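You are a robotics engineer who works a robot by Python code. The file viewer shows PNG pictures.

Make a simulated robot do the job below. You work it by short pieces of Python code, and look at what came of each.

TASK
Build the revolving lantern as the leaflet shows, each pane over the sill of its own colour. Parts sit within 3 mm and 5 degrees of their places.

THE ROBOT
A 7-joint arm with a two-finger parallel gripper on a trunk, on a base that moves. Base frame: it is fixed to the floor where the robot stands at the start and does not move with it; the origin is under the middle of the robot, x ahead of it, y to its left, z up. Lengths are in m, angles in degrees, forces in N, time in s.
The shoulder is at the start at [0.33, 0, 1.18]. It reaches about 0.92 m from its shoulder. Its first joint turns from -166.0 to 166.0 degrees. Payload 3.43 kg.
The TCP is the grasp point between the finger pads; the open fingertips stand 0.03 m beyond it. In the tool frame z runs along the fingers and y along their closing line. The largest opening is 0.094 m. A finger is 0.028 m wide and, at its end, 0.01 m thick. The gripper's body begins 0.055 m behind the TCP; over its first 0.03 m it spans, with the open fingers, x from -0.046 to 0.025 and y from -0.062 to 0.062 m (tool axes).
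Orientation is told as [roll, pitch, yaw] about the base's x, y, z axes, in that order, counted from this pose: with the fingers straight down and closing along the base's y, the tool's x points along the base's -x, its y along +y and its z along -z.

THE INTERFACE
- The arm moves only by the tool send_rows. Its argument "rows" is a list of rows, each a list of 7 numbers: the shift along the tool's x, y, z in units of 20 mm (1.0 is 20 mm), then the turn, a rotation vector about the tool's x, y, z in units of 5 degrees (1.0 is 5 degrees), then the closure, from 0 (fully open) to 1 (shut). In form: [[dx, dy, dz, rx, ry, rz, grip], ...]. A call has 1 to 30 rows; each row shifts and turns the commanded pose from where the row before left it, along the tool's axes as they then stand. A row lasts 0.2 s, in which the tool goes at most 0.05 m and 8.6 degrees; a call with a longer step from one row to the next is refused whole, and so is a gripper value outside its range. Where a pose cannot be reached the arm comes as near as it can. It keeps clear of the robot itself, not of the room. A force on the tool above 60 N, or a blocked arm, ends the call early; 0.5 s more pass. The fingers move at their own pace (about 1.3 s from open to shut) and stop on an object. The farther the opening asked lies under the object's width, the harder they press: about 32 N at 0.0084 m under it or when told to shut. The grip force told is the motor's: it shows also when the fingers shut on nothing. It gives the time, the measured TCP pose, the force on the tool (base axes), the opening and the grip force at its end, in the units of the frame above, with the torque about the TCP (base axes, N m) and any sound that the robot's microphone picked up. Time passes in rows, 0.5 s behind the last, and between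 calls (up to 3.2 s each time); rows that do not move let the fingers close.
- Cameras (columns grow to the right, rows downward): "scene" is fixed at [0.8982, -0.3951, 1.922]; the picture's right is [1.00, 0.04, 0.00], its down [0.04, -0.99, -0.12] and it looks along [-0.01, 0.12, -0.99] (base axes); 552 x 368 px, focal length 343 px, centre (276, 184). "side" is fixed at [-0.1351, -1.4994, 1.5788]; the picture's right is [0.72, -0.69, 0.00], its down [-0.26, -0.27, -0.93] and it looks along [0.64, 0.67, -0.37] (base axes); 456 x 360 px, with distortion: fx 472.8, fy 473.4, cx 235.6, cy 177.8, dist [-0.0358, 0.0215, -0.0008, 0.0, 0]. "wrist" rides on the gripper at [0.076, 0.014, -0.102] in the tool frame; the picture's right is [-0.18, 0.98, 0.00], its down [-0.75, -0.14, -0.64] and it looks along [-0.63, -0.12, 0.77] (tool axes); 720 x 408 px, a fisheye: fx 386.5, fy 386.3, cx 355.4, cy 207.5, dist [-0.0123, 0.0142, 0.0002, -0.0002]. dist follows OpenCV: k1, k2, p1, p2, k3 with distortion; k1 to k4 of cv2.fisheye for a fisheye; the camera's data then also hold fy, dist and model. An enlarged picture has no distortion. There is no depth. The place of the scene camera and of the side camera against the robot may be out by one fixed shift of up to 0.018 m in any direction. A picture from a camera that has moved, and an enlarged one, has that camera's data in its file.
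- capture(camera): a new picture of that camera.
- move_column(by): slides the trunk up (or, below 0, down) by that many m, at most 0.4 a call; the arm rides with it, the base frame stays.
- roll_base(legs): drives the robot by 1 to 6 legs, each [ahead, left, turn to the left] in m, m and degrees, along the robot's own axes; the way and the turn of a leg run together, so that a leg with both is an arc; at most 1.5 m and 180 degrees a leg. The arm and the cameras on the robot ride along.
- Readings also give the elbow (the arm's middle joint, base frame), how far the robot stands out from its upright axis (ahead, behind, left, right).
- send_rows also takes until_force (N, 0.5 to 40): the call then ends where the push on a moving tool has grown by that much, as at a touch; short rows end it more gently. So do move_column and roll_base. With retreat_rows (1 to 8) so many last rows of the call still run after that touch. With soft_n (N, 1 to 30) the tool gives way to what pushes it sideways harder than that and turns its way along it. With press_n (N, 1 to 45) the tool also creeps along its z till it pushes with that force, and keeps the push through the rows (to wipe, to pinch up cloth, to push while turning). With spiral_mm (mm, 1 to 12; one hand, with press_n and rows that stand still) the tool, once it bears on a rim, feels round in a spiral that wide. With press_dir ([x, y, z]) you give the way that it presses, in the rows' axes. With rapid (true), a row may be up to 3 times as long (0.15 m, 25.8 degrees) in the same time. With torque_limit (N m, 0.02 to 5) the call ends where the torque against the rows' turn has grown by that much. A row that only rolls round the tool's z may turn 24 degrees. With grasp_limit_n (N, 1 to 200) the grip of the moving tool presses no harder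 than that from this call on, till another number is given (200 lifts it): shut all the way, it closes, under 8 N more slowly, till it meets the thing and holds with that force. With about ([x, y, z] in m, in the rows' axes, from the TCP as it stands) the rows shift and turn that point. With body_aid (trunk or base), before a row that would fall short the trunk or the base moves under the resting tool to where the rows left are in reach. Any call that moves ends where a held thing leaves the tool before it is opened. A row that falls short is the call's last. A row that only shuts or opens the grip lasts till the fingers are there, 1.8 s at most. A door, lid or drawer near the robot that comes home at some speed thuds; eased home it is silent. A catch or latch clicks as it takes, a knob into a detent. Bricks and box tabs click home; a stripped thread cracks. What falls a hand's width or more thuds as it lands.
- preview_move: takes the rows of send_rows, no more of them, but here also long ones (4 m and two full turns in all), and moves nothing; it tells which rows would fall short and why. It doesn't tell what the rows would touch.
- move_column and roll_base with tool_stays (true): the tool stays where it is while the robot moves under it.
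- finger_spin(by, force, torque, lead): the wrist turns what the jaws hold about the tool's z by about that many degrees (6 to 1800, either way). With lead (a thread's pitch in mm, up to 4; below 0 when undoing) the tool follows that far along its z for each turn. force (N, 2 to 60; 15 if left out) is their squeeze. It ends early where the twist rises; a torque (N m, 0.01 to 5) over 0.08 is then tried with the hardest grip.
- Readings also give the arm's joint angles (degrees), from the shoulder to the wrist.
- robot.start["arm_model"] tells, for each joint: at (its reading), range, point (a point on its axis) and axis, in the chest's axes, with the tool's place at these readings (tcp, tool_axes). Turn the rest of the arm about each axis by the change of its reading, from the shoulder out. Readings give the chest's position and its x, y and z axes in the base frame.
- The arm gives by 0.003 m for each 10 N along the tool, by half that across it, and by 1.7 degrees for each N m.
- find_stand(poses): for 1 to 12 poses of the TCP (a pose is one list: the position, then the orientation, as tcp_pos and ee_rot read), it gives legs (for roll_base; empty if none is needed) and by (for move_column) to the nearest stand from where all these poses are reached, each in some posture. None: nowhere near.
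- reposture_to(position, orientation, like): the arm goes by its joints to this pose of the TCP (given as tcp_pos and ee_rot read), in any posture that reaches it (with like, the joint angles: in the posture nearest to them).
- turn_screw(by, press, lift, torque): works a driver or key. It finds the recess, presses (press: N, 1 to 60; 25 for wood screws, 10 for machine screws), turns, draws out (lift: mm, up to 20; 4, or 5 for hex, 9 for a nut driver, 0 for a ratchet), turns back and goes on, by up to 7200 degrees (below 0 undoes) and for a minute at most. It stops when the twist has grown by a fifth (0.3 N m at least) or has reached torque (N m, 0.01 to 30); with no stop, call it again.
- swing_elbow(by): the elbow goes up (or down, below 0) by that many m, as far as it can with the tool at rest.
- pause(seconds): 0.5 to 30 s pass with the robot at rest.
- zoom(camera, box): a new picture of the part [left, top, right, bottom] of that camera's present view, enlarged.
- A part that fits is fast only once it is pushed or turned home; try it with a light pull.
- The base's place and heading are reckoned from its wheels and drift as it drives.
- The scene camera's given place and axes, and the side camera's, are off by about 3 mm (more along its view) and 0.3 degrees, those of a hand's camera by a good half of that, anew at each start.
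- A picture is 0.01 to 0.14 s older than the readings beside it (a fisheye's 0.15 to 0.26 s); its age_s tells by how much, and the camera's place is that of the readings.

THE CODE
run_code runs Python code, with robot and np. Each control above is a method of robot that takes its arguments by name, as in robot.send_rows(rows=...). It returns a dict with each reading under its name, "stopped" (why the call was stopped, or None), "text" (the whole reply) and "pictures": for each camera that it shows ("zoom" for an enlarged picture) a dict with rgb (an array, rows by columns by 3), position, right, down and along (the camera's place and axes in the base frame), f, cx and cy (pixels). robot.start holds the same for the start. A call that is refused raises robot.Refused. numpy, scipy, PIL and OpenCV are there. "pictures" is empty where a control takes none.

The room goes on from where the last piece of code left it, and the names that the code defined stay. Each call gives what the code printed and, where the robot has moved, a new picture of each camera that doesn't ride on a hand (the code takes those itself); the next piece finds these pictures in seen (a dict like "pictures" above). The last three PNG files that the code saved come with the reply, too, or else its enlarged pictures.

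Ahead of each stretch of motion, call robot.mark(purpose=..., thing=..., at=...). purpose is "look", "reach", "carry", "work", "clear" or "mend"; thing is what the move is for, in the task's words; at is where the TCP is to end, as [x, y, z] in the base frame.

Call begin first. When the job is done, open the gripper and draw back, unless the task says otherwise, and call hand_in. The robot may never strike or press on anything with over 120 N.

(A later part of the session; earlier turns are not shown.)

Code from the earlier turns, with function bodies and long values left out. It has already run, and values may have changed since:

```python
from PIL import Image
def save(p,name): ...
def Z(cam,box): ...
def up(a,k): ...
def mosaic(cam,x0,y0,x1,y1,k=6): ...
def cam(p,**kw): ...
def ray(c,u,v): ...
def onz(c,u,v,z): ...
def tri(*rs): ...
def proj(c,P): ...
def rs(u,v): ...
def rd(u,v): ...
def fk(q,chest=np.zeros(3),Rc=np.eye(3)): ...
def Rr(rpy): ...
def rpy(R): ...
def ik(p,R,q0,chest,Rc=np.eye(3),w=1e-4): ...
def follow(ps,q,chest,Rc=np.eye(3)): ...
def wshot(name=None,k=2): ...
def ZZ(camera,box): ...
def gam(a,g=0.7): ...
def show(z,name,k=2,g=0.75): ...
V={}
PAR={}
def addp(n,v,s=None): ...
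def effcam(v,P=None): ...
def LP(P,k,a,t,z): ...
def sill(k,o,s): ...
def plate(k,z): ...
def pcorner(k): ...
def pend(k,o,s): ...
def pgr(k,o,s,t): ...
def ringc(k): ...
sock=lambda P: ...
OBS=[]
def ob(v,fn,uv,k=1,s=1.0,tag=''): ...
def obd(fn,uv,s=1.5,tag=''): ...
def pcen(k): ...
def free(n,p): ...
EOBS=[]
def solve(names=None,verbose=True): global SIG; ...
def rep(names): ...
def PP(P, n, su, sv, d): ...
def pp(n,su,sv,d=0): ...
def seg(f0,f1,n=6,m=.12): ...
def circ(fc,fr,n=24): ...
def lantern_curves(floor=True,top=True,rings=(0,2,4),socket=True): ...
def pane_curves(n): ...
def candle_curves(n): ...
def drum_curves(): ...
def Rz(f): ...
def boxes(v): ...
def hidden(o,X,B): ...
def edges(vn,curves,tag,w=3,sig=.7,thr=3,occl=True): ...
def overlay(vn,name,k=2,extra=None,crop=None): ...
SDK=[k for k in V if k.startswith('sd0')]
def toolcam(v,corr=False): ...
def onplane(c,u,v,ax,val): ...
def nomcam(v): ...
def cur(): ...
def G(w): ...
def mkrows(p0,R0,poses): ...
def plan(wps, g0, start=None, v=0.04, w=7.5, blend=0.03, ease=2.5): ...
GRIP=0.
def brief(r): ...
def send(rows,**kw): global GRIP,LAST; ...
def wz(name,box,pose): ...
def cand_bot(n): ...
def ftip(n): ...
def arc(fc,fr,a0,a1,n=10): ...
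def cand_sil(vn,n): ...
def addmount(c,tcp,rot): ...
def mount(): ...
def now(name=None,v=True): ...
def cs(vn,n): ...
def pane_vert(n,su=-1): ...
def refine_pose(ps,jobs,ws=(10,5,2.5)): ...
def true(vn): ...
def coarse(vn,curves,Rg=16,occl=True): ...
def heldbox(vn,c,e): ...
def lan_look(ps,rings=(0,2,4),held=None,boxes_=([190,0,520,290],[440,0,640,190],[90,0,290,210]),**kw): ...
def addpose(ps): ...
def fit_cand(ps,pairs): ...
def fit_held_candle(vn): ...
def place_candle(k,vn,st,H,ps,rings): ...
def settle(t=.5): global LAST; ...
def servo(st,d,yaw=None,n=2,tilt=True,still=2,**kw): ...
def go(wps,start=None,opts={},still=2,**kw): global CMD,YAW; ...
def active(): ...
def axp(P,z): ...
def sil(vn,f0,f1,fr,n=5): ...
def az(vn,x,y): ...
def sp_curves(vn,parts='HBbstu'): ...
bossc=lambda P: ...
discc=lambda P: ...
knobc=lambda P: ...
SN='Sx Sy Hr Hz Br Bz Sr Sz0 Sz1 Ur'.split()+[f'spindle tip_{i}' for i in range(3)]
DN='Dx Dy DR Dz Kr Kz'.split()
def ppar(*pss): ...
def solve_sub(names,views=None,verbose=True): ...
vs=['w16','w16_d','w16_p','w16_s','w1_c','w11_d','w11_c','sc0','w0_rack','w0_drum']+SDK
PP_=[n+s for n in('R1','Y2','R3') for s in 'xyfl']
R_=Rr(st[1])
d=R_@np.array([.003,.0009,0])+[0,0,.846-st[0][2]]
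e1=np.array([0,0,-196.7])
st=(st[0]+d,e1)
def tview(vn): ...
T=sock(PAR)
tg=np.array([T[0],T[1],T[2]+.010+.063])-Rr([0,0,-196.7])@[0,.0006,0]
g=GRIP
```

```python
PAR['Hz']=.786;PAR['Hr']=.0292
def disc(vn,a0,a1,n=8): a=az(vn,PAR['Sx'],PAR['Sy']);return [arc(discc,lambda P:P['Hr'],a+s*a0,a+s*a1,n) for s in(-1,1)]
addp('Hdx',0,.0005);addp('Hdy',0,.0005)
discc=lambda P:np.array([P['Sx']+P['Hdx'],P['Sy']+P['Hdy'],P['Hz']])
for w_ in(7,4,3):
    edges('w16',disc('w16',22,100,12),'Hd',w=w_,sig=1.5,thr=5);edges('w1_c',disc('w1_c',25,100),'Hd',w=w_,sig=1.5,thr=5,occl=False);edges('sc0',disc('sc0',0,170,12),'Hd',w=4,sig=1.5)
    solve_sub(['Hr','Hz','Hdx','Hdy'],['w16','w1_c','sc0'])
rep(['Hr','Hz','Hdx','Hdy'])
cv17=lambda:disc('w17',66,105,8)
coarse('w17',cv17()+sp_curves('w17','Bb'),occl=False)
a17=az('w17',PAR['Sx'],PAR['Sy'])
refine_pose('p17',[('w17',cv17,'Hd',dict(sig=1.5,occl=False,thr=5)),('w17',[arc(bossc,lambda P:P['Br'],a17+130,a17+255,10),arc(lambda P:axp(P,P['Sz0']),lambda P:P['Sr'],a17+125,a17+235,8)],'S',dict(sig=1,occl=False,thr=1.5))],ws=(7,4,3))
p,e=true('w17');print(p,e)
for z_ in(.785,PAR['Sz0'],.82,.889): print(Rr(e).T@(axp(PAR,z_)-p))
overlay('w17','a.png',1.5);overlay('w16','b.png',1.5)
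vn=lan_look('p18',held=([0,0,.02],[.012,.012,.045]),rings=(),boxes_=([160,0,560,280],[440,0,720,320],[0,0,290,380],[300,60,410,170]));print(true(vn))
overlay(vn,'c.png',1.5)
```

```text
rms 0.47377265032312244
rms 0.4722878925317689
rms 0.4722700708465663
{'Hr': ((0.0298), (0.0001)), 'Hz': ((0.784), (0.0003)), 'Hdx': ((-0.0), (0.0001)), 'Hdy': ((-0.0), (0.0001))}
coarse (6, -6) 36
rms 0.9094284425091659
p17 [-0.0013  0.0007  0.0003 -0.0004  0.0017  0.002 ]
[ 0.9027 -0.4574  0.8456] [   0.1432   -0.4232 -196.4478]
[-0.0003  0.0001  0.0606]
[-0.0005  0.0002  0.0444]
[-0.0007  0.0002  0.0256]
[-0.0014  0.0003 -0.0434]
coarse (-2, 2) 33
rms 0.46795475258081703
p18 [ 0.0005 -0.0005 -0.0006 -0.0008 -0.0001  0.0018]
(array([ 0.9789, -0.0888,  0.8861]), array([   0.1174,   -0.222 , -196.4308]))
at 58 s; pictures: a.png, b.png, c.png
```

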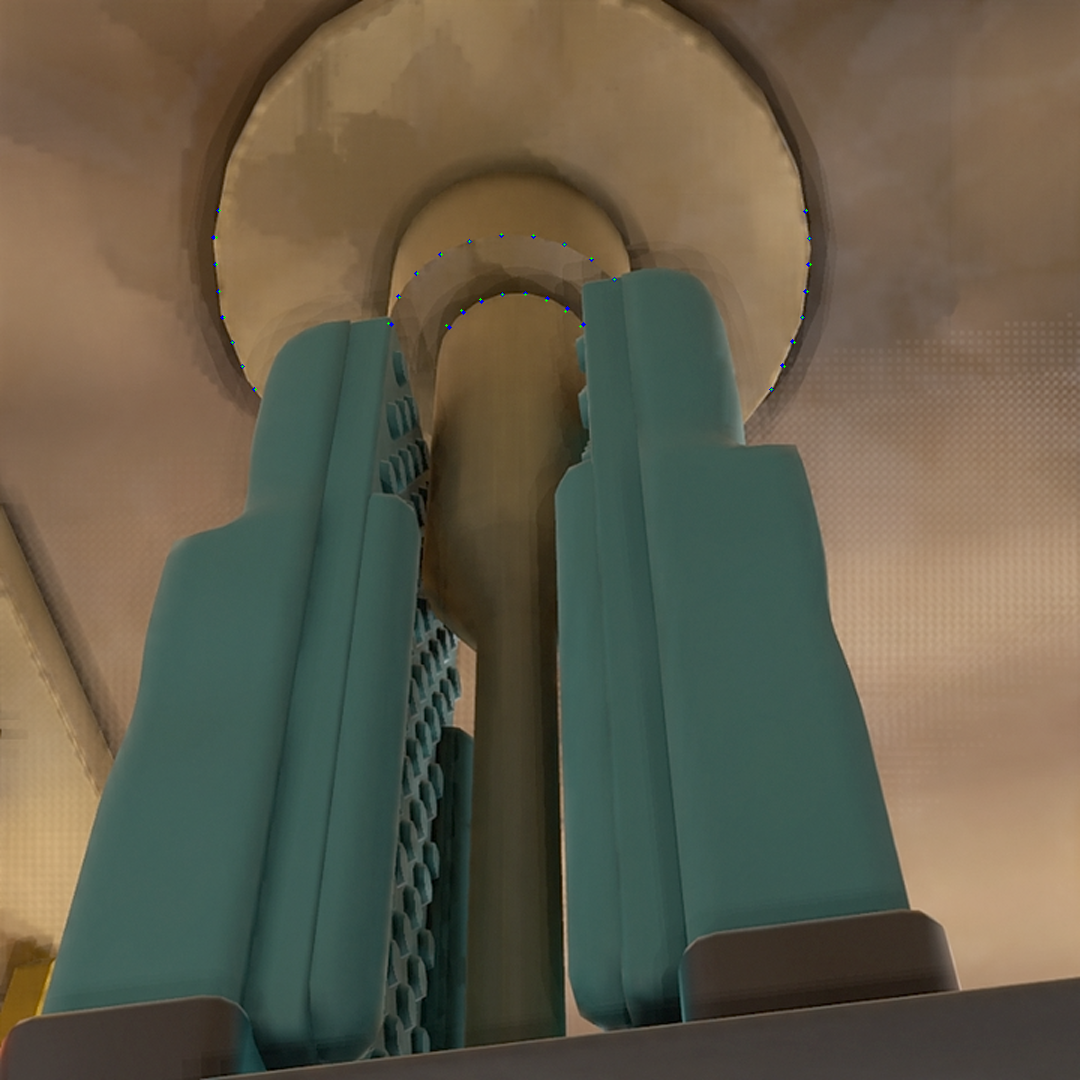

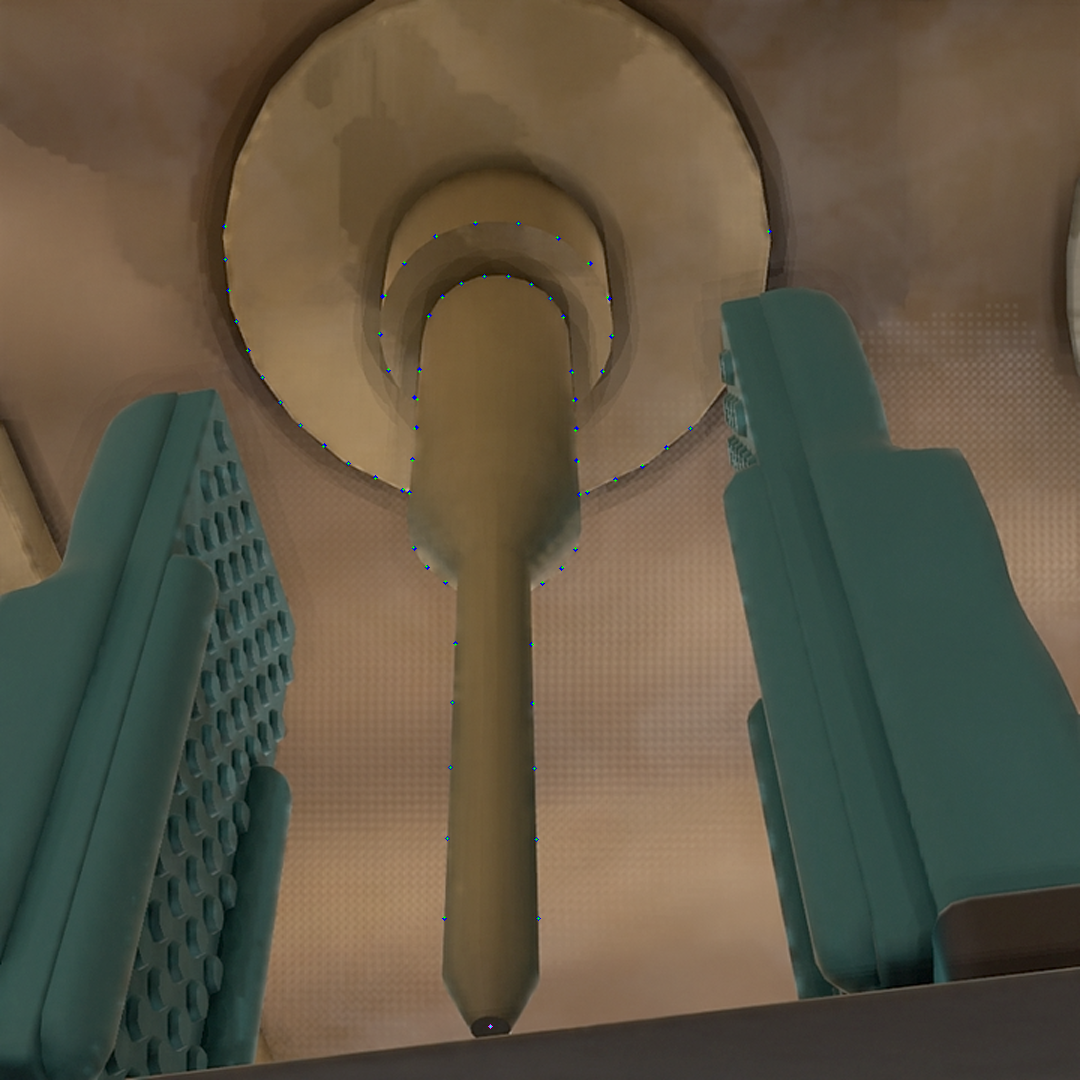

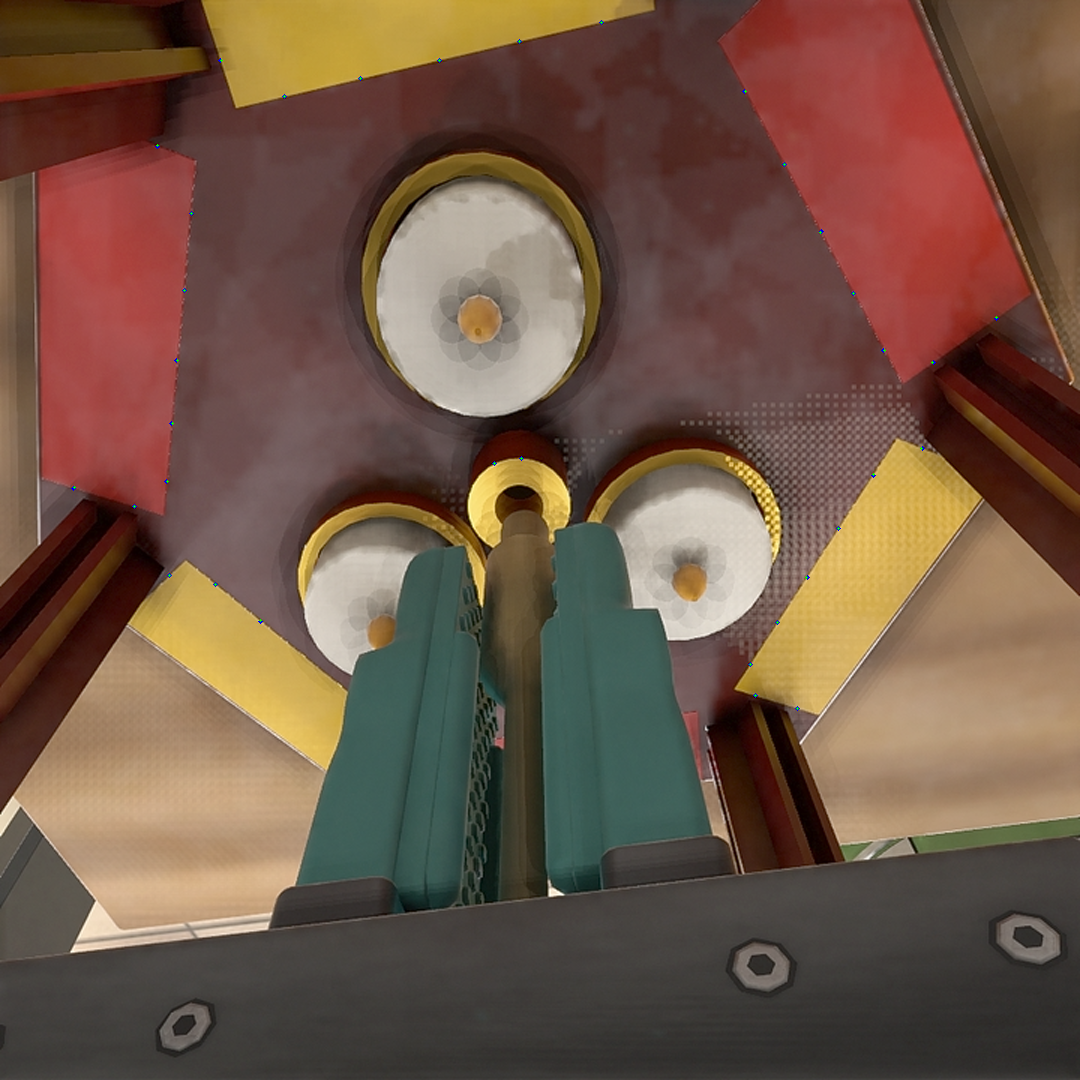

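```python
tview('p18v3')
for n,x,s in(('Hx',-.0005,.001),('Hy',.0005,.001),('Hpz',.0605,.002),('Hpr',.0047,.001),('Hty',.0,.003)): addp(n,x,s)
cv=[arc(lambda P:np.array([P['Hx'],P['Hy'],.0444]),lambda P:P['Sr'],-60,45,10),arc(lambda P:np.array([P['Hx']+.0001,P['Hy']+P['Hty']*.016,P['Hpz']]),lambda P:P['Hpr'],-70,90,14)]
cv+=sil('T',lambda P:np.array([P['Hx'],P['Hy'],.054]),lambda P:np.array([P['Hx']+.0001,P['Hy']+P['Hty']*.016,.059]),lambda P:P['Hpr'],3)
overlay('T','b.png',1.5,extra=np.vstack([g(PAR)[0] for g in cv]))
for w_ in(10,6,3): edges('T',cv,'H',w=w_,sig=1,occl=False,thr=1.2);solve_sub(['Hx','Hy','Hpz','Hpr','Hty'],['T'])
rep(['Hx','Hy','Hpz','Hpr','Hty']);overlay('T','a.png',1.5)
EOBS[:]=[e for e in EOBS if e[0]!='T']
def sockarcs(vn):
    a=az(vn,PAR['Lx'],PAR['Ly']);return [arc(sock,lambda P:P['so'],a+75,a+285,14),arc(sock,lambda P:P['si'],a+115,a+245,8)]
refine_pose('p18',[('p18v3',sockarcs('p18v3'),'L',dict(occl=False,sig=1.5))],ws=(5,3));st=true('p18v3');print(st)
H=np.array([PAR['Hx']+.0001,PAR['Hy']+PAR['Hty']*.016,PAR['Hpz']]);print('d',sock(PAR)-(st[0]+Rr(st[1])@H));overlay('p18v3','c.png',1.5)
```

```text
rms 1.6001384858655598
rms 1.2873218614217203
rms 0.784813174390879
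{'Hx': ((-0.0005), (0.0)), 'Hy': ((0.0006), (0.0)), 'Hpz': ((0.0597), (0.0001)), 'Hpr': ((0.005), (0.0)), 'Hty': ((-0.0011), (0.0021))}
rms 0.4289939482090097
p18 [ 0.0006 -0.0005 -0.0006 -0.0007 -0.0002  0.0018]
(array([ 0.9789, -0.0888,  0.8861]), array([   0.1158,   -0.2162, -196.4329]))
d [ 0.0008  0.0009 -0.011 ]
at 58 s; pictures: b.png, a.png, c.png
```

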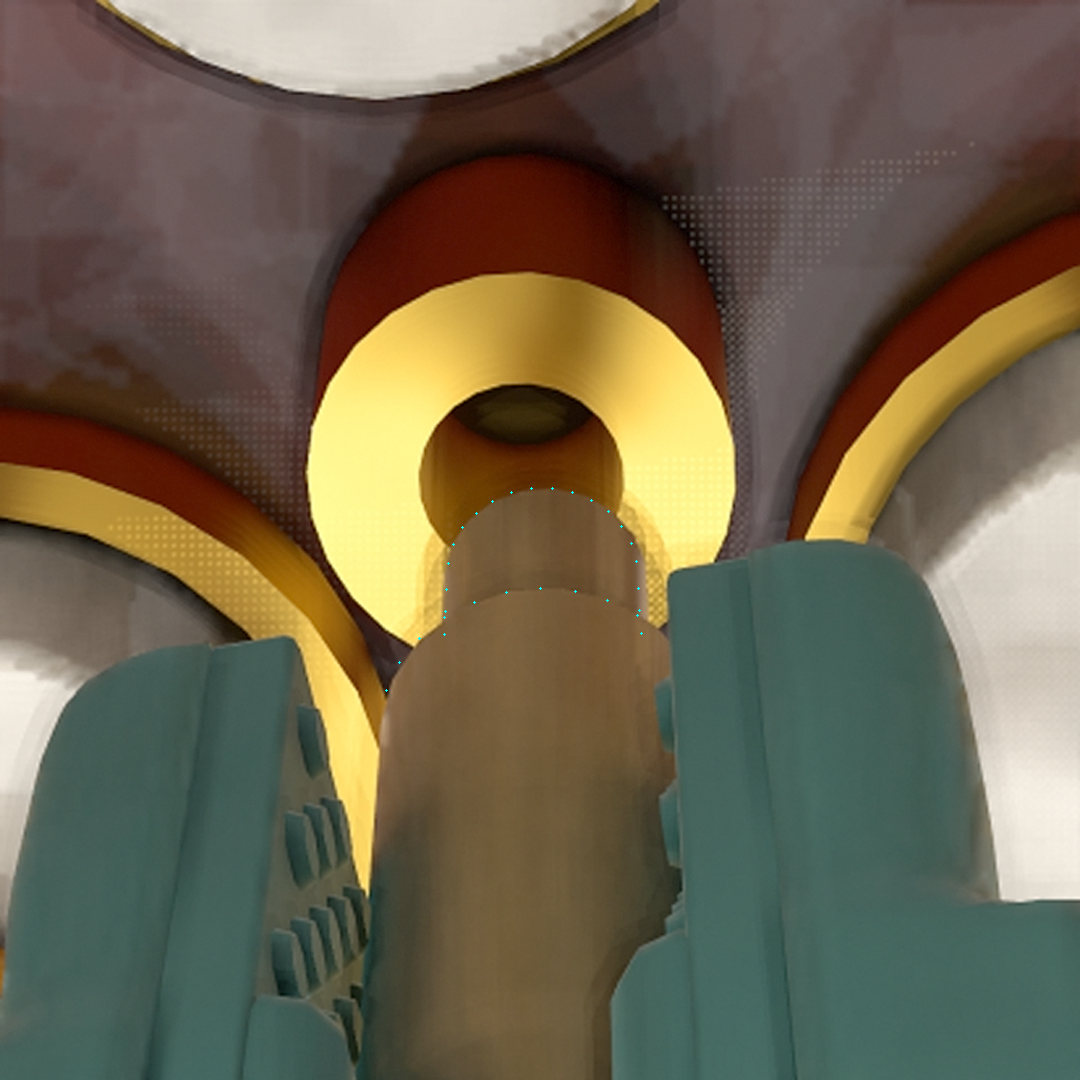

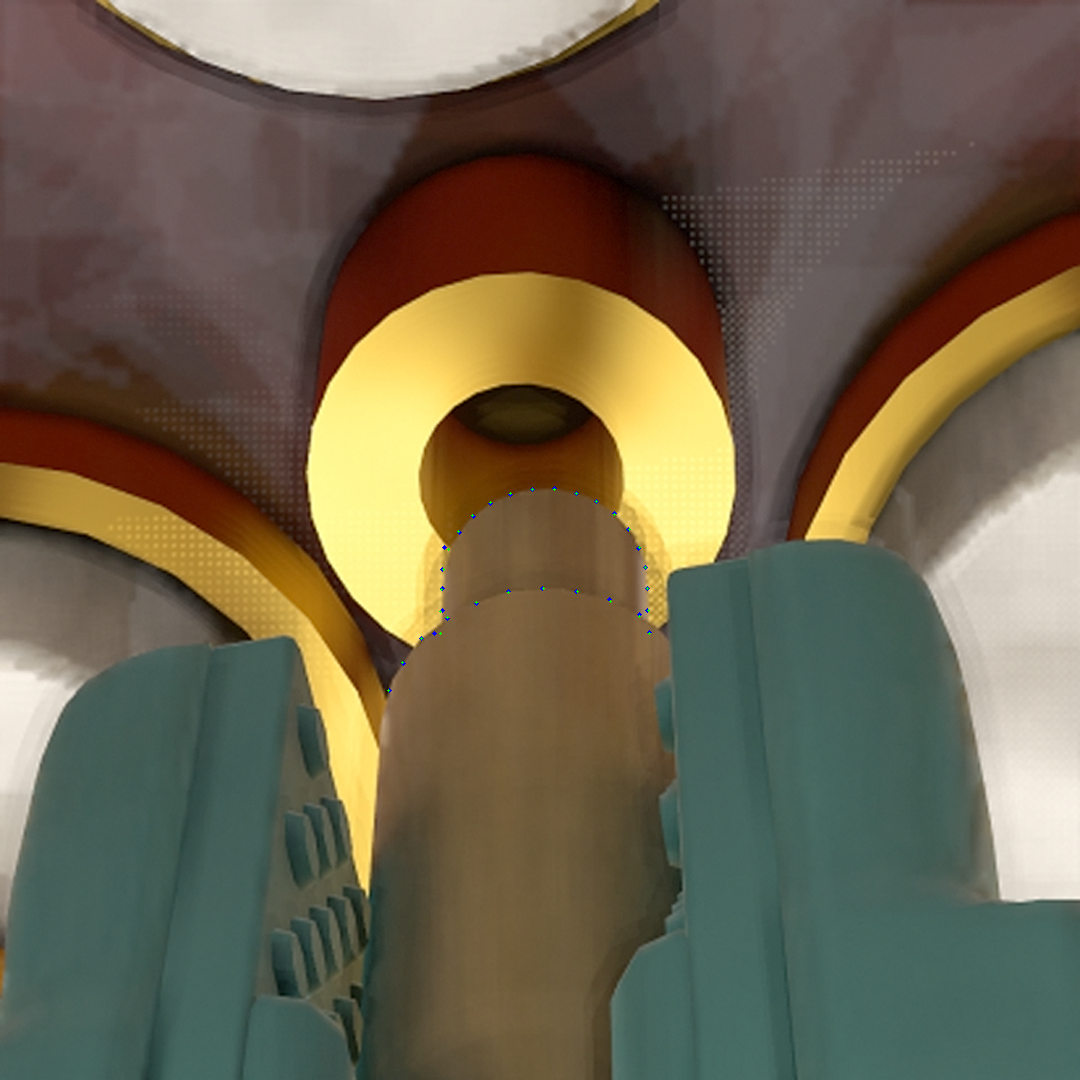

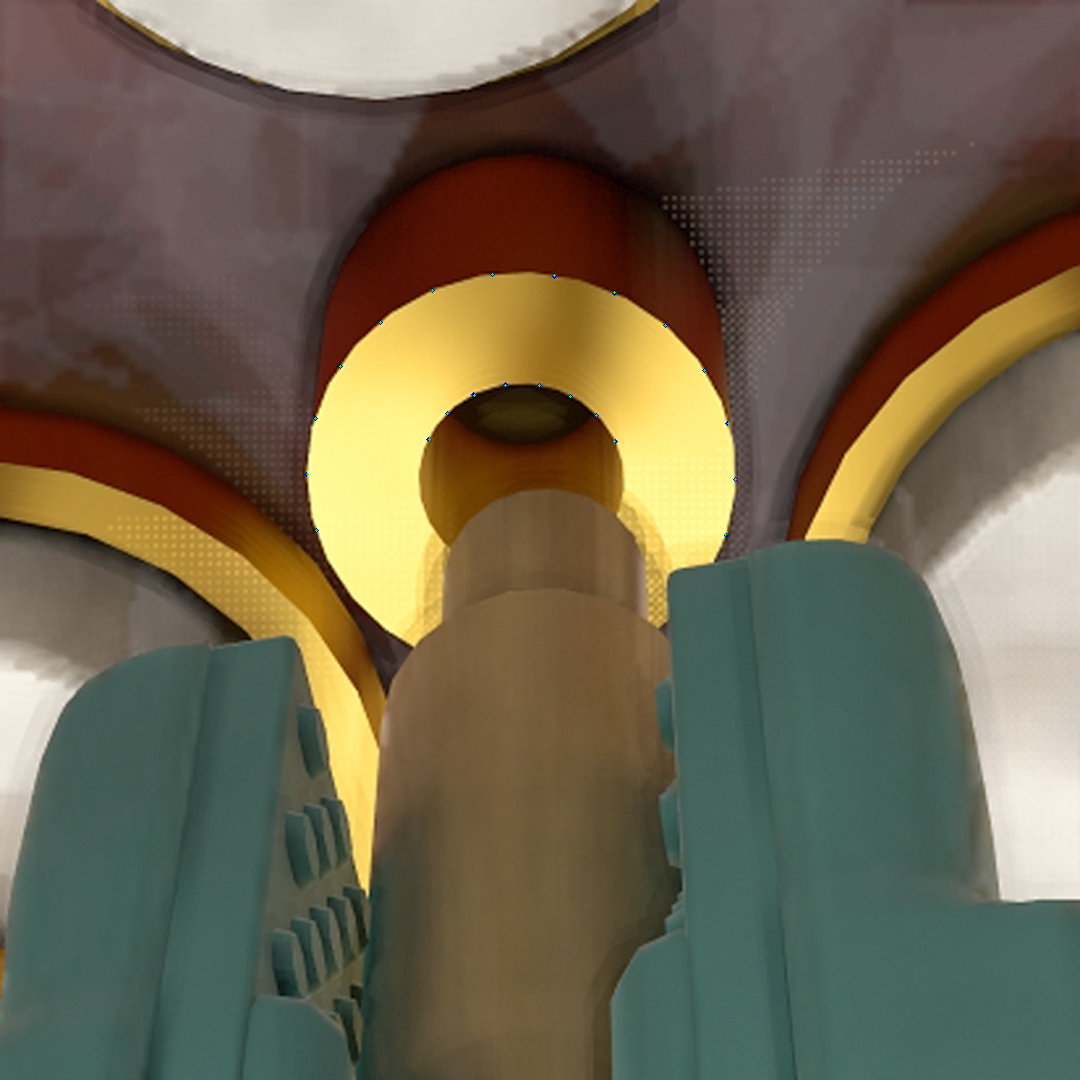

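```python
def sp_look(ps):
    vn=lan_look(ps,held=([0,0,.02],[.012,.012,.045]),rings=(),boxes_=([160,0,560,280],[440,0,720,320],[0,0,290,380],[300,60,410,170]))
    v=ps+'v3';refine_pose(ps,[(v,sockarcs(v),'L',dict(occl=False,sig=1.5))],ws=(5,3));st=true(v)
    d=sock(PAR)-(st[0]+Rr(st[1])@H);print(st,'d',d);overlay(v,'a.png',1.2);return st,d
d=sock(PAR)-(st[0]+Rr(st[1])@H)
servo(st,d+[0,0,.002],n=3,tilt=False);now();st,d=sp_look('p19')
```

```text
tcp [0.9797, -0.0871, 0.8793] [0.0, -0.2, 163.5] F [-0.6, 0.2, 1.0] M [-0.03, 0.01, 0.0] w 0.0135 27.5 q [25.3, 89.0, -104.2, 90.5, -91.0, 75.8, 81.8] elb [0.8683, -0.3902, 1.1677] ch [0.522, -0.2627, 1.1795] stop: None
   ['mean force: [0.32, 0.07, -0.06]', "joints allow a turn about the tool's z of: [90.0, -250.0]"]
by cam [ 0.9807 -0.0873  0.8783] [   0.06   -0.22 -196.53] read [0.9797, -0.0871, 0.8793] [0.0, -0.2, 163.5]
coarse (0, -1) 32
rms 0.46844037546702744
p19 [ 0.0002  0.0001  0.0003 -0.0003  0.0003 -0.0009]
rms 0.44373943440727864
p19 [ 0.0002  0.0001  0.0003 -0.0006  0.0005 -0.0007]
(array([ 0.9803, -0.0873,  0.8781]), array([   0.0459,   -0.2497, -196.4839])) d [-0.0006 -0.0006 -0.003 ]
at 59 s; pictures: scene, side, a.png
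```

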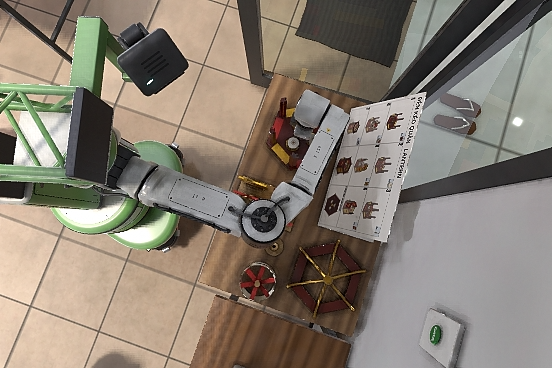

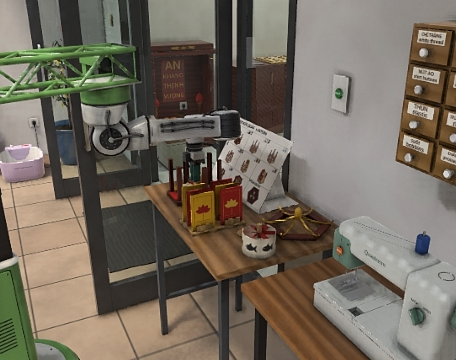

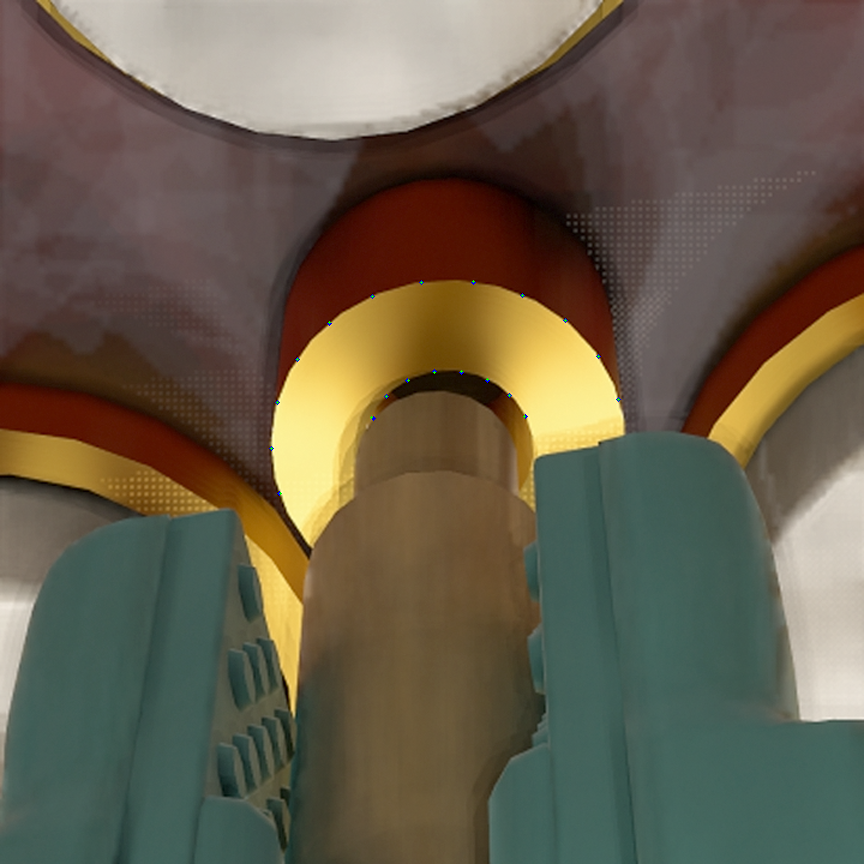

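```python
robot.mark(purpose='work',thing='spindle',at=[.9797,-.0879,.861])
p,e=st;R_=Rr(e)
ps_=[p+[d[0],d[1],-.001],p+[d[0],d[1],-.002]]+[p+[d[0],d[1],-z] for z in np.linspace(.004,.020,7)]
send(mkrows(p,R_,[(q,R_,GRIP) for q in ps_]),until_force=4);settle();now();st,d=sp_look('p20')
```

```text
tcp [0.9787, -0.0879, 0.8756] [0.0, -0.2, 163.5] F [0.1, 0.6, -0.8] M [0.0, 0.02, 0.01] w 0.0135 27.2 q [25.3, 88.8, -104.5, 90.5, -91.2, 75.6, 81.8] elb [0.8721, -0.3902, 1.1629] ch [0.522, -0.2627, 1.1794] stop: stopped in row 5: the force on the tool changed by as much as was asked; the commanded pose now lies on the row's line, as far along as the tool got
   ["joints allow a turn about the tool's z of: [90.0, -250.0]", "stopped in row 5: the force on the tool changed by as much as was asked; the commanded pose now lies on the row's line, as far along as the tool got"]
tcp [0.9787, -0.0878, 0.8756] [0.0, -0.2, 163.5] F [-0.4, 0.1, 0.5] M [0.03, 0.03, 0.03] w 0.0135 26.9 q [25.3, 88.8, -104.5, 90.5, -91.2, 75.6, 81.8] elb [0.8721, -0.3902, 1.1629] ch [0.522, -0.2628, 1.1795] stop: None
   ['mean force: [-0.4, 0.08, -0.09]']
by cam [ 0.9791 -0.0865  0.8762] [   0.02   -0.17 -196.49] read [0.9787, -0.0878, 0.8756] [0.0, -0.2, 163.5]
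coarse (-3, 6) 32
rms 0.5723349850377966
p20 [ 0.0009 -0.0019 -0.0002 -0.0003  0.0006 -0.0002]
rms 0.5879409700488759
p20 [ 0.0009 -0.0019 -0.0002 -0.0002  0.0005 -0.0002]
(array([ 0.9801, -0.0881,  0.8752]), array([   0.0289,   -0.1879, -196.4632])) d [-0.0004  0.0001 -0.0001]
at 61 s; pictures: scene, side, a.png
```

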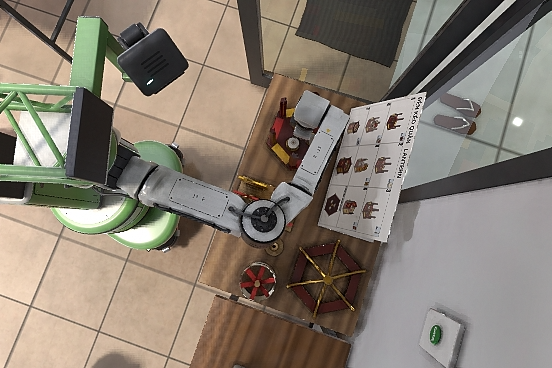

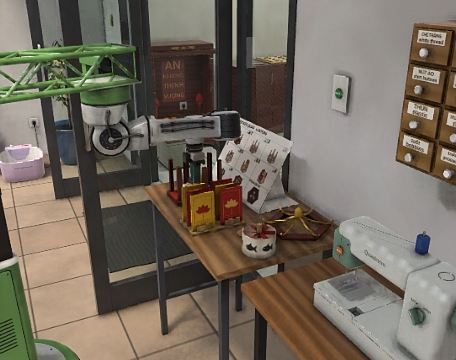

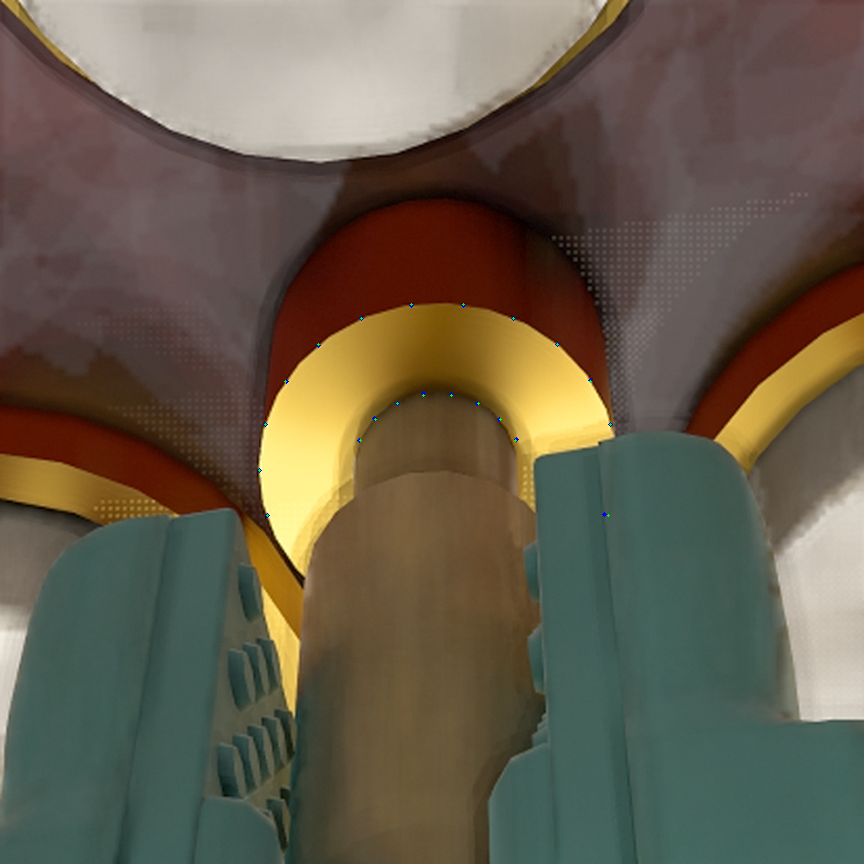

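```python
p,e=st;R_=Rr(e)
send(mkrows(p,R_,[(p+[d[0],d[1],0],R_,GRIP)]))
r=send([[0,0,0,0,0,0,GRIP]]*10,press_n=8,spiral_mm=1.5);settle();now();st,d=sp_look('p21')
```

```text
tcp [0.9787, -0.0878, 0.8756] [0.0, -0.2, 163.5] F [-1.5, 0.2, 1.0] M [0.0, 0.03, -0.02] w 0.0135 27.2 q [25.3, 88.8, -104.5, 90.5, -91.2, 75.6, 81.8] elb [0.8721, -0.3902, 1.1629] ch [0.522, -0.2628, 1.1795] stop: None
   ["joints allow a turn about the tool's z of: [90.0, -250.0]"]
tcp [0.9799, -0.0872, 0.8601] [0.2, 0.0, 164.3] F [-0.8, -3.4, 8.1] M [-0.12, 0.01, 0.0] w 0.0135 28.0 q [24.7, 88.0, -105.9, 89.6, -92.0, 74.2, 81.0] elb [0.8759, -0.3863, 1.1578] ch [0.5217, -0.263, 1.1796] stop: None
   ['mean force: [-1.35, -0.24, 7.42]', "joints allow a turn about the tool's z of: [90.0, -250.0]", 'the tool went since the first touch: [0.0001, 0.0003, -0.0001]']
tcp [0.9799, -0.0871, 0.8601] [0.1, 0.1, 164.6] F [-1.4, -2.8, 7.4] M [-0.15, 0.05, 0.05] w 0.0135 27.8 q [24.7, 88.0, -105.9, 89.6, -92.0, 74.2, 80.9] elb [0.8729, -0.3825, 1.1579] ch [0.5217, -0.2629, 1.1795] stop: None
   ['mean force: [-0.87, -2.23, 8.25]']
by cam [ 0.9805 -0.0871  0.8602] [   0.22   -0.03 -195.48] read [0.9799, -0.0871, 0.8601] [0.1, 0.1, 164.6]
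coarse (-2, -1) 31
rms 0.5377185854843216
p21 [ 0.0005 -0.      0.0006 -0.0007  0.0002 -0.0001]
rms 0.6571153498057137
p21 [ 0.0007 -0.      0.0006 -0.0008 -0.0003 -0.0005]
(array([ 0.9799, -0.0875,  0.8599]), array([   0.1837,   -0.0728, -195.4704])) d [-0.0003 -0.0002  0.0152]
at 80 s; pictures: scene, side, a.png
```

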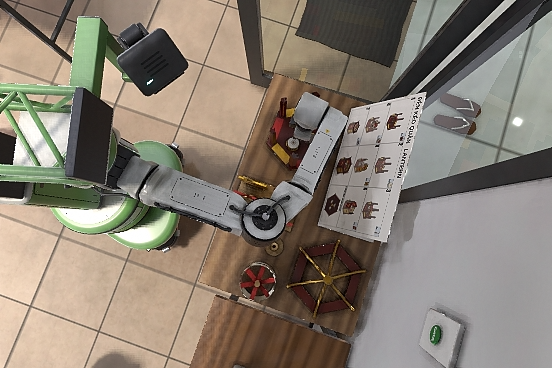

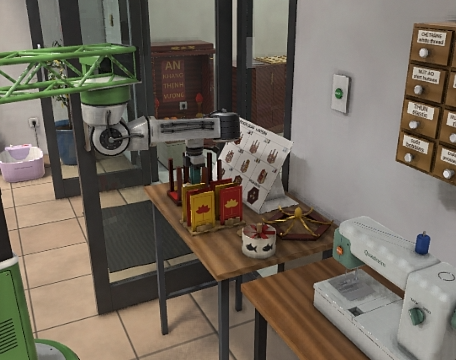

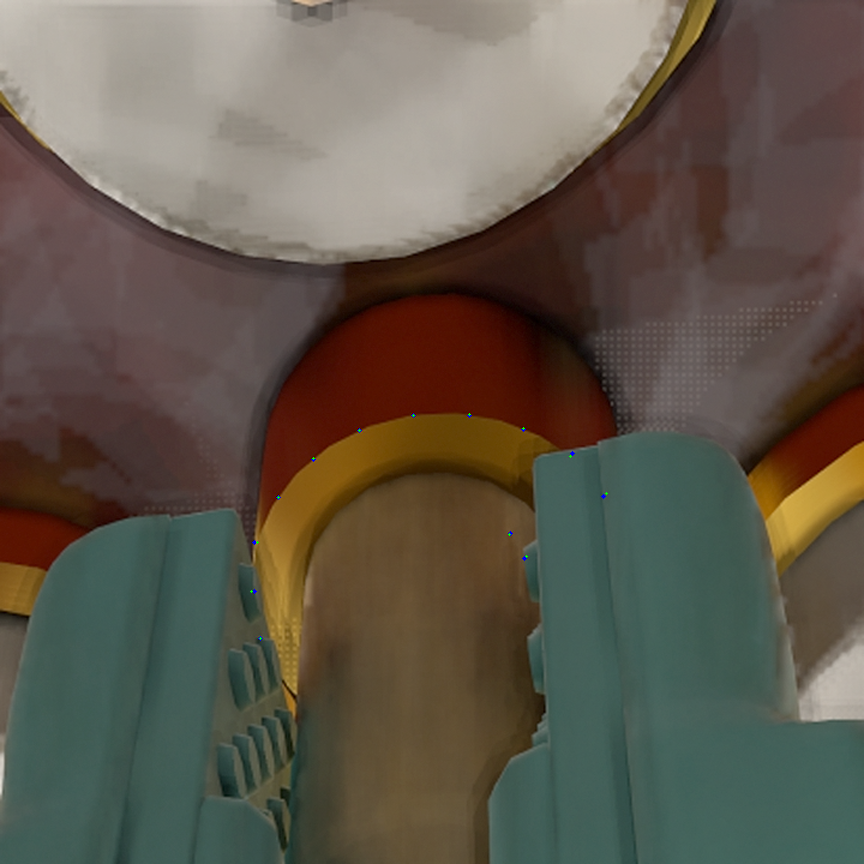

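```python
robot.mark(purpose='clear',thing='spindle',at=[st[0][0],st[0][1],1.0])
send([[0,0,0,0,0,0,G(.036)]]);now()
vn=lan_look('p22',held=([0,0,.02],[.012,.012,.045]),rings=(),boxes_=([160,0,560,280],[440,0,720,320],[0,0,290,380]));st=true(vn);print(st)
D=[PAR['Dx'],PAR['Dy']]
robot.mark(purpose='reach',thing='drum',at=[D[0],D[1],.886])
go([(st[0][0],st[0][1],1.025,st[1][2],G(.036)),(*D,1.025,-196.7,G(.044)),(*D,.892,-196.7,G(.044))],start=st,blend=.04)
now('w.png');wz('w23',[170,0,540,290],'p23');overlay('w23','a.png',2,extra=np.vstack([g(PAR)[0] for g in drum_curves()]))
V['sc1']=ZZ('scene',[256,100,348,161.33]);V['sd1']=ZZ('side',[160,148,236,208])
Image.fromarray(np.hstack([up(gam(V['sc1']['rgb']),2)[:720],up(gam(V['sd1']['rgb']),2)])).save('b.png')
```

```text
tcp [0.9801, -0.0872, 0.8598] [0.2, 0.0, 164.6] F [0.5, -0.2, 0.2] M [0.02, 0.0, 0.05] w 0.0356 0.1 q [24.6, 88.0, -106.0, 89.6, -92.0, 74.3, 80.8] elb [0.8729, -0.3825, 1.1579] ch [0.522, -0.2627, 1.1794] stop: None
   ['mean force: [-0.44, -0.36, 0.41]', "joints allow a turn about the tool's z of: [90.0, -250.0]"]
by cam [ 0.9807 -0.0872  0.86  ] [   0.32   -0.06 -195.45] read [0.9801, -0.0872, 0.8598] [0.2, 0.0, 164.6]
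coarse (-2, -1) 26
rms 0.5550995592751528
p22 [ 0.0006 -0.      0.0005 -0.0003  0.0002 -0.0006]
(array([ 0.9801, -0.0876,  0.8596]), array([   0.2988,   -0.075 , -195.4154]))
tcp [0.8446, -0.5637, 0.8871] [-0.6, 0.0, 162.1] F [0.2, 0.1, 0.1] M [0.02, -0.01, 0.02] w 0.0448 0.1 q [94.5, 86.6, -101.9, 101.3, -95.3, 78.8, 25.5] elb [0.5293, -0.6379, 1.1575] ch [0.5216, -0.2635, 1.1876] stop: None
   ['mean force: [0.3, 0.36, 0.55]', "joints allow a turn about the tool's z of: [160.0, -190.0]"]
   aim [   0.856    -0.5665    0.892     0.        0.     -196.7   ] 24 rows
by cam [ 0.8456 -0.5639  0.887 ] [  -0.44   -0.   -197.93] read [0.8446, -0.5637, 0.8871] [-0.6, 0.0, 162.1]
at 87 s; pictures: scene, side, w.png, a.png
```

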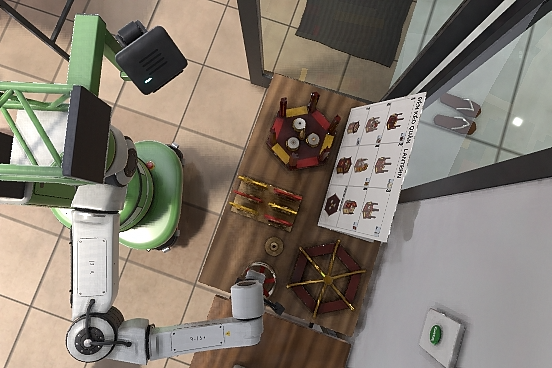

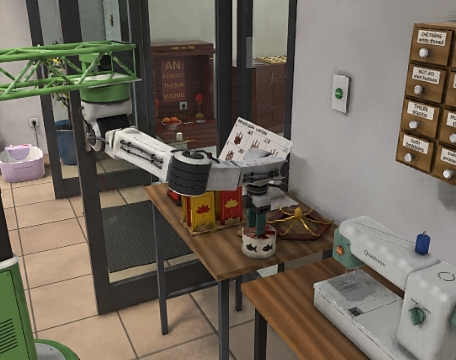

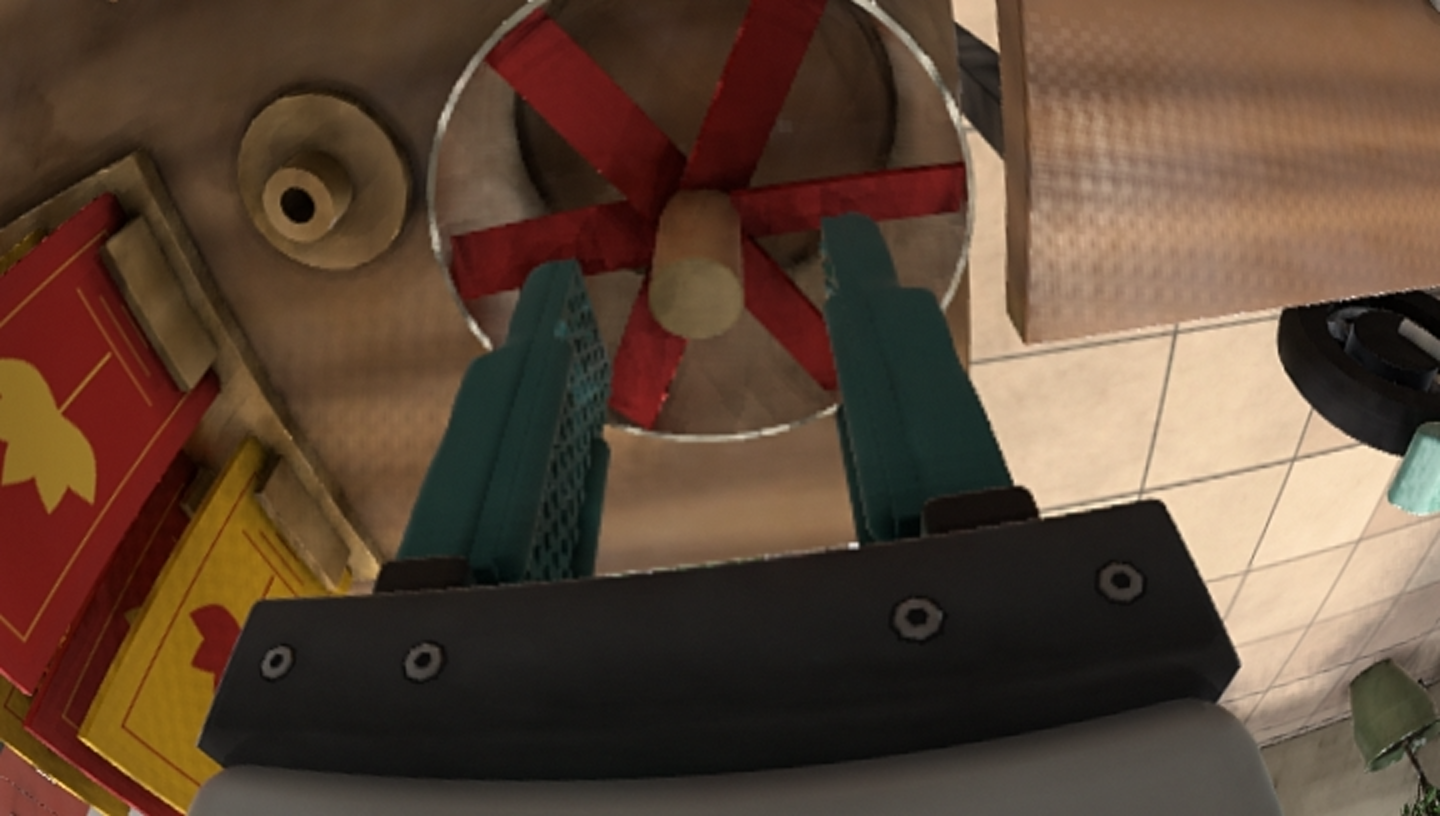

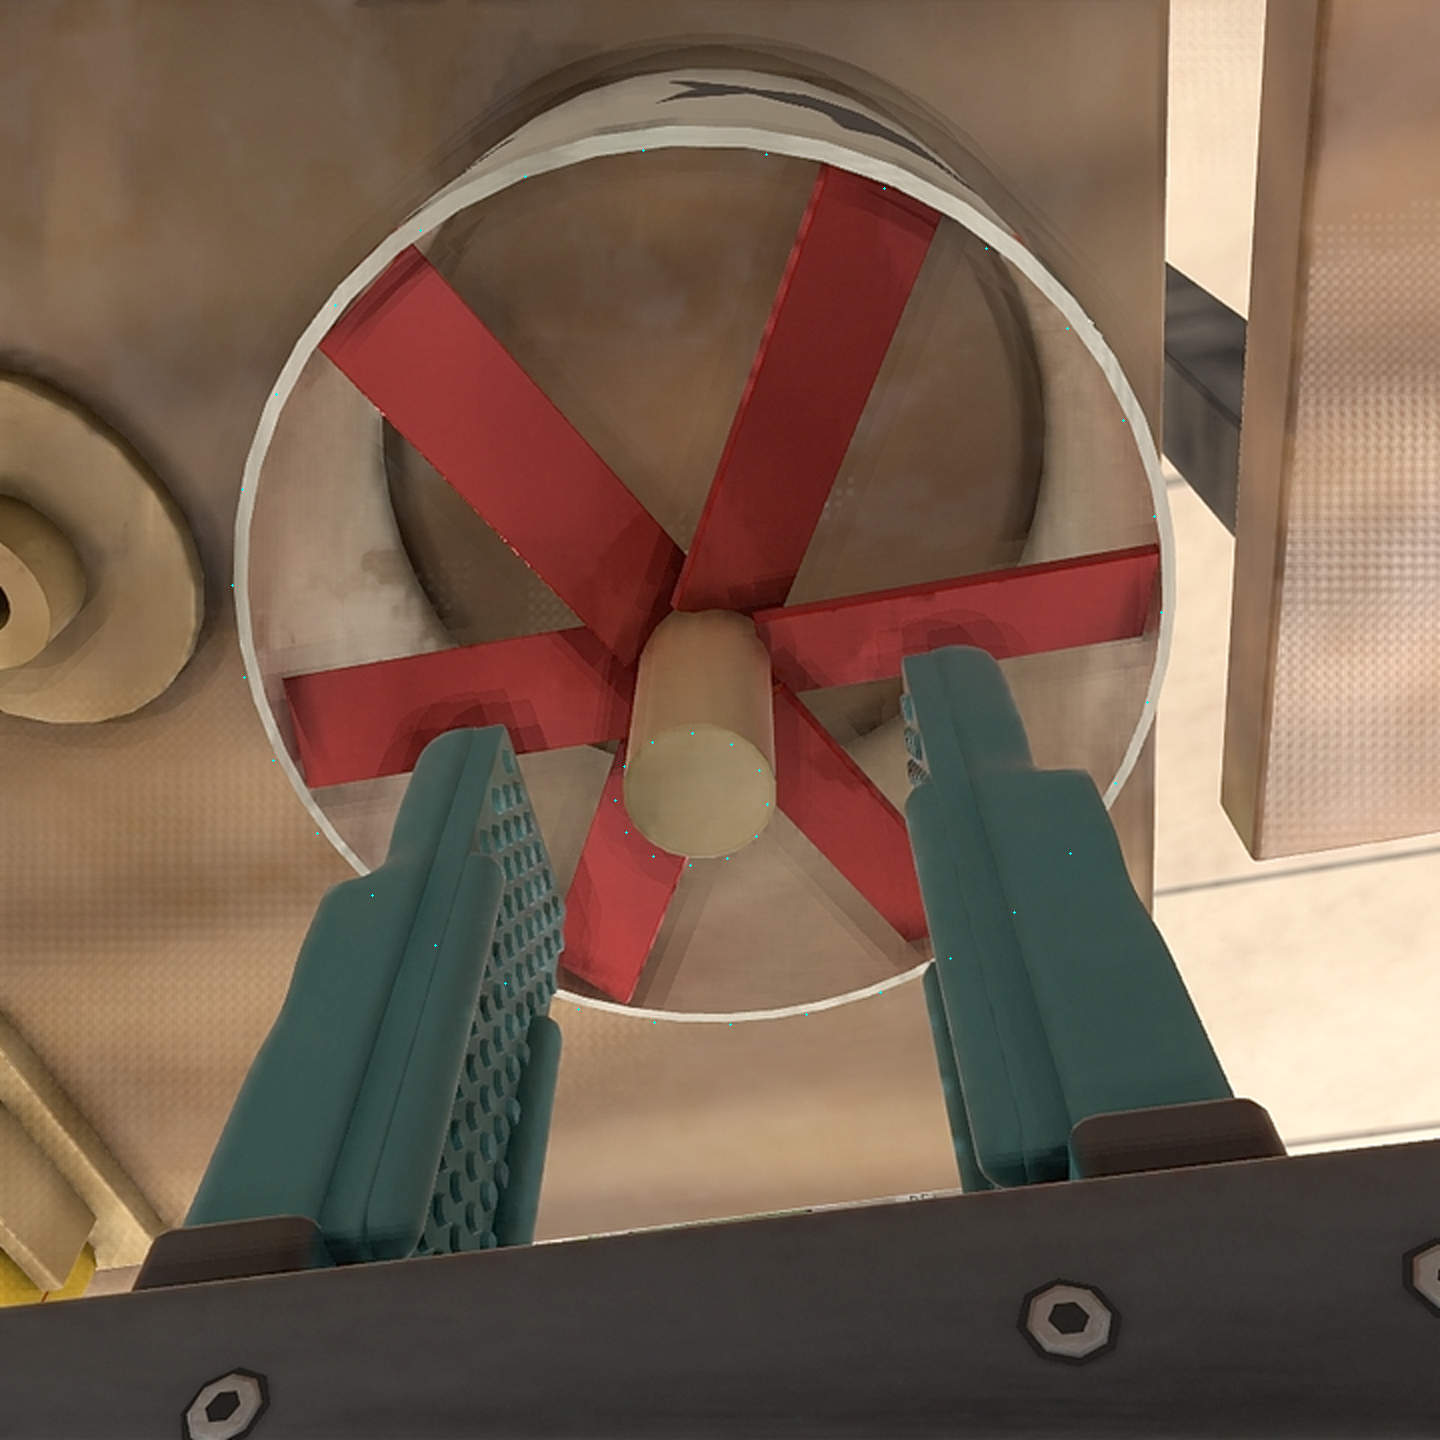

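```python
addp('DRo',.055,.002);addp('DRi',.0535,.002)
rimc=lambda P:np.array([P['Dx'],P['Dy'],P['Dz']])
def dcv(): return [circ(rimc,lambda P:P['DRo'],28),circ(rimc,lambda P:P['DRi'],28),circ(knobc,lambda P:P['Kr'],16)]
ob('w23',knobc,(700,791),2,1,'knob');wz('w23_h',[100,30,230,150],'p23')
refine_pose('p23',[],ws=(3,))
for w_ in(3,2.5):
    edges('w23',dcv(),'D',w=w_,sig=1);edges('w23_h',disc('w23_h',0,100)+[circ(bossc,lambda P:P['Br'],14)],'Hd',w=8,sig=2.5)
    edges('w16_d',dcv(),'D',w=4,sig=1.5)
    solve_sub(ppar('p23')+['DRo','DRi','Dz','Kz','Kr','Dx','Dy'],['w23','w23_h','w16_d','w11_d','sc0','sd0_11','w0_drum'])
rep(['DRo','DRi','Dz','Kz','Kr','Dx','Dy']);st=true('w23');print(st,Rr(st[1]).T@(knobc(PAR)-st[0]))
overlay('w23','a.png',1.5)
tp=np.array([[PAR['Lx'],PAR['Ly'],PAR['zs']+z] for z in(0,.033,.088)])
overlay('sc1','b.png',2.5,extra=np.vstack([tp]+[g(PAR)[0] for g in lantern_curves()]));overlay('sd1','c.png',3,extra=tp)
```

```text
rms 0.48671313677206524
p23 [-0.0008  0.001   0.0001 -0.0005 -0.0004 -0.0001]
rms 0.518262146247857
rms 0.5117110600637875
{'DRo': ((0.0548), (0.0001)), 'DRi': ((0.0533), (0.0001)), 'Dz': ((0.8499), (0.0001)), 'Kz': ((0.8756), (0.0001)), 'Kr': ((0.008), (0.0)), 'Dx': ((0.856), (0.0001)), 'Dy': ((-0.5664), (0.0001))}
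(array([ 0.8452, -0.5626,  0.8872]), array([  -0.5106,   -0.0628, -197.8773])) [0.0115 0.0004 0.0116]
at 87 s; pictures: a.png, b.png, c.png
```

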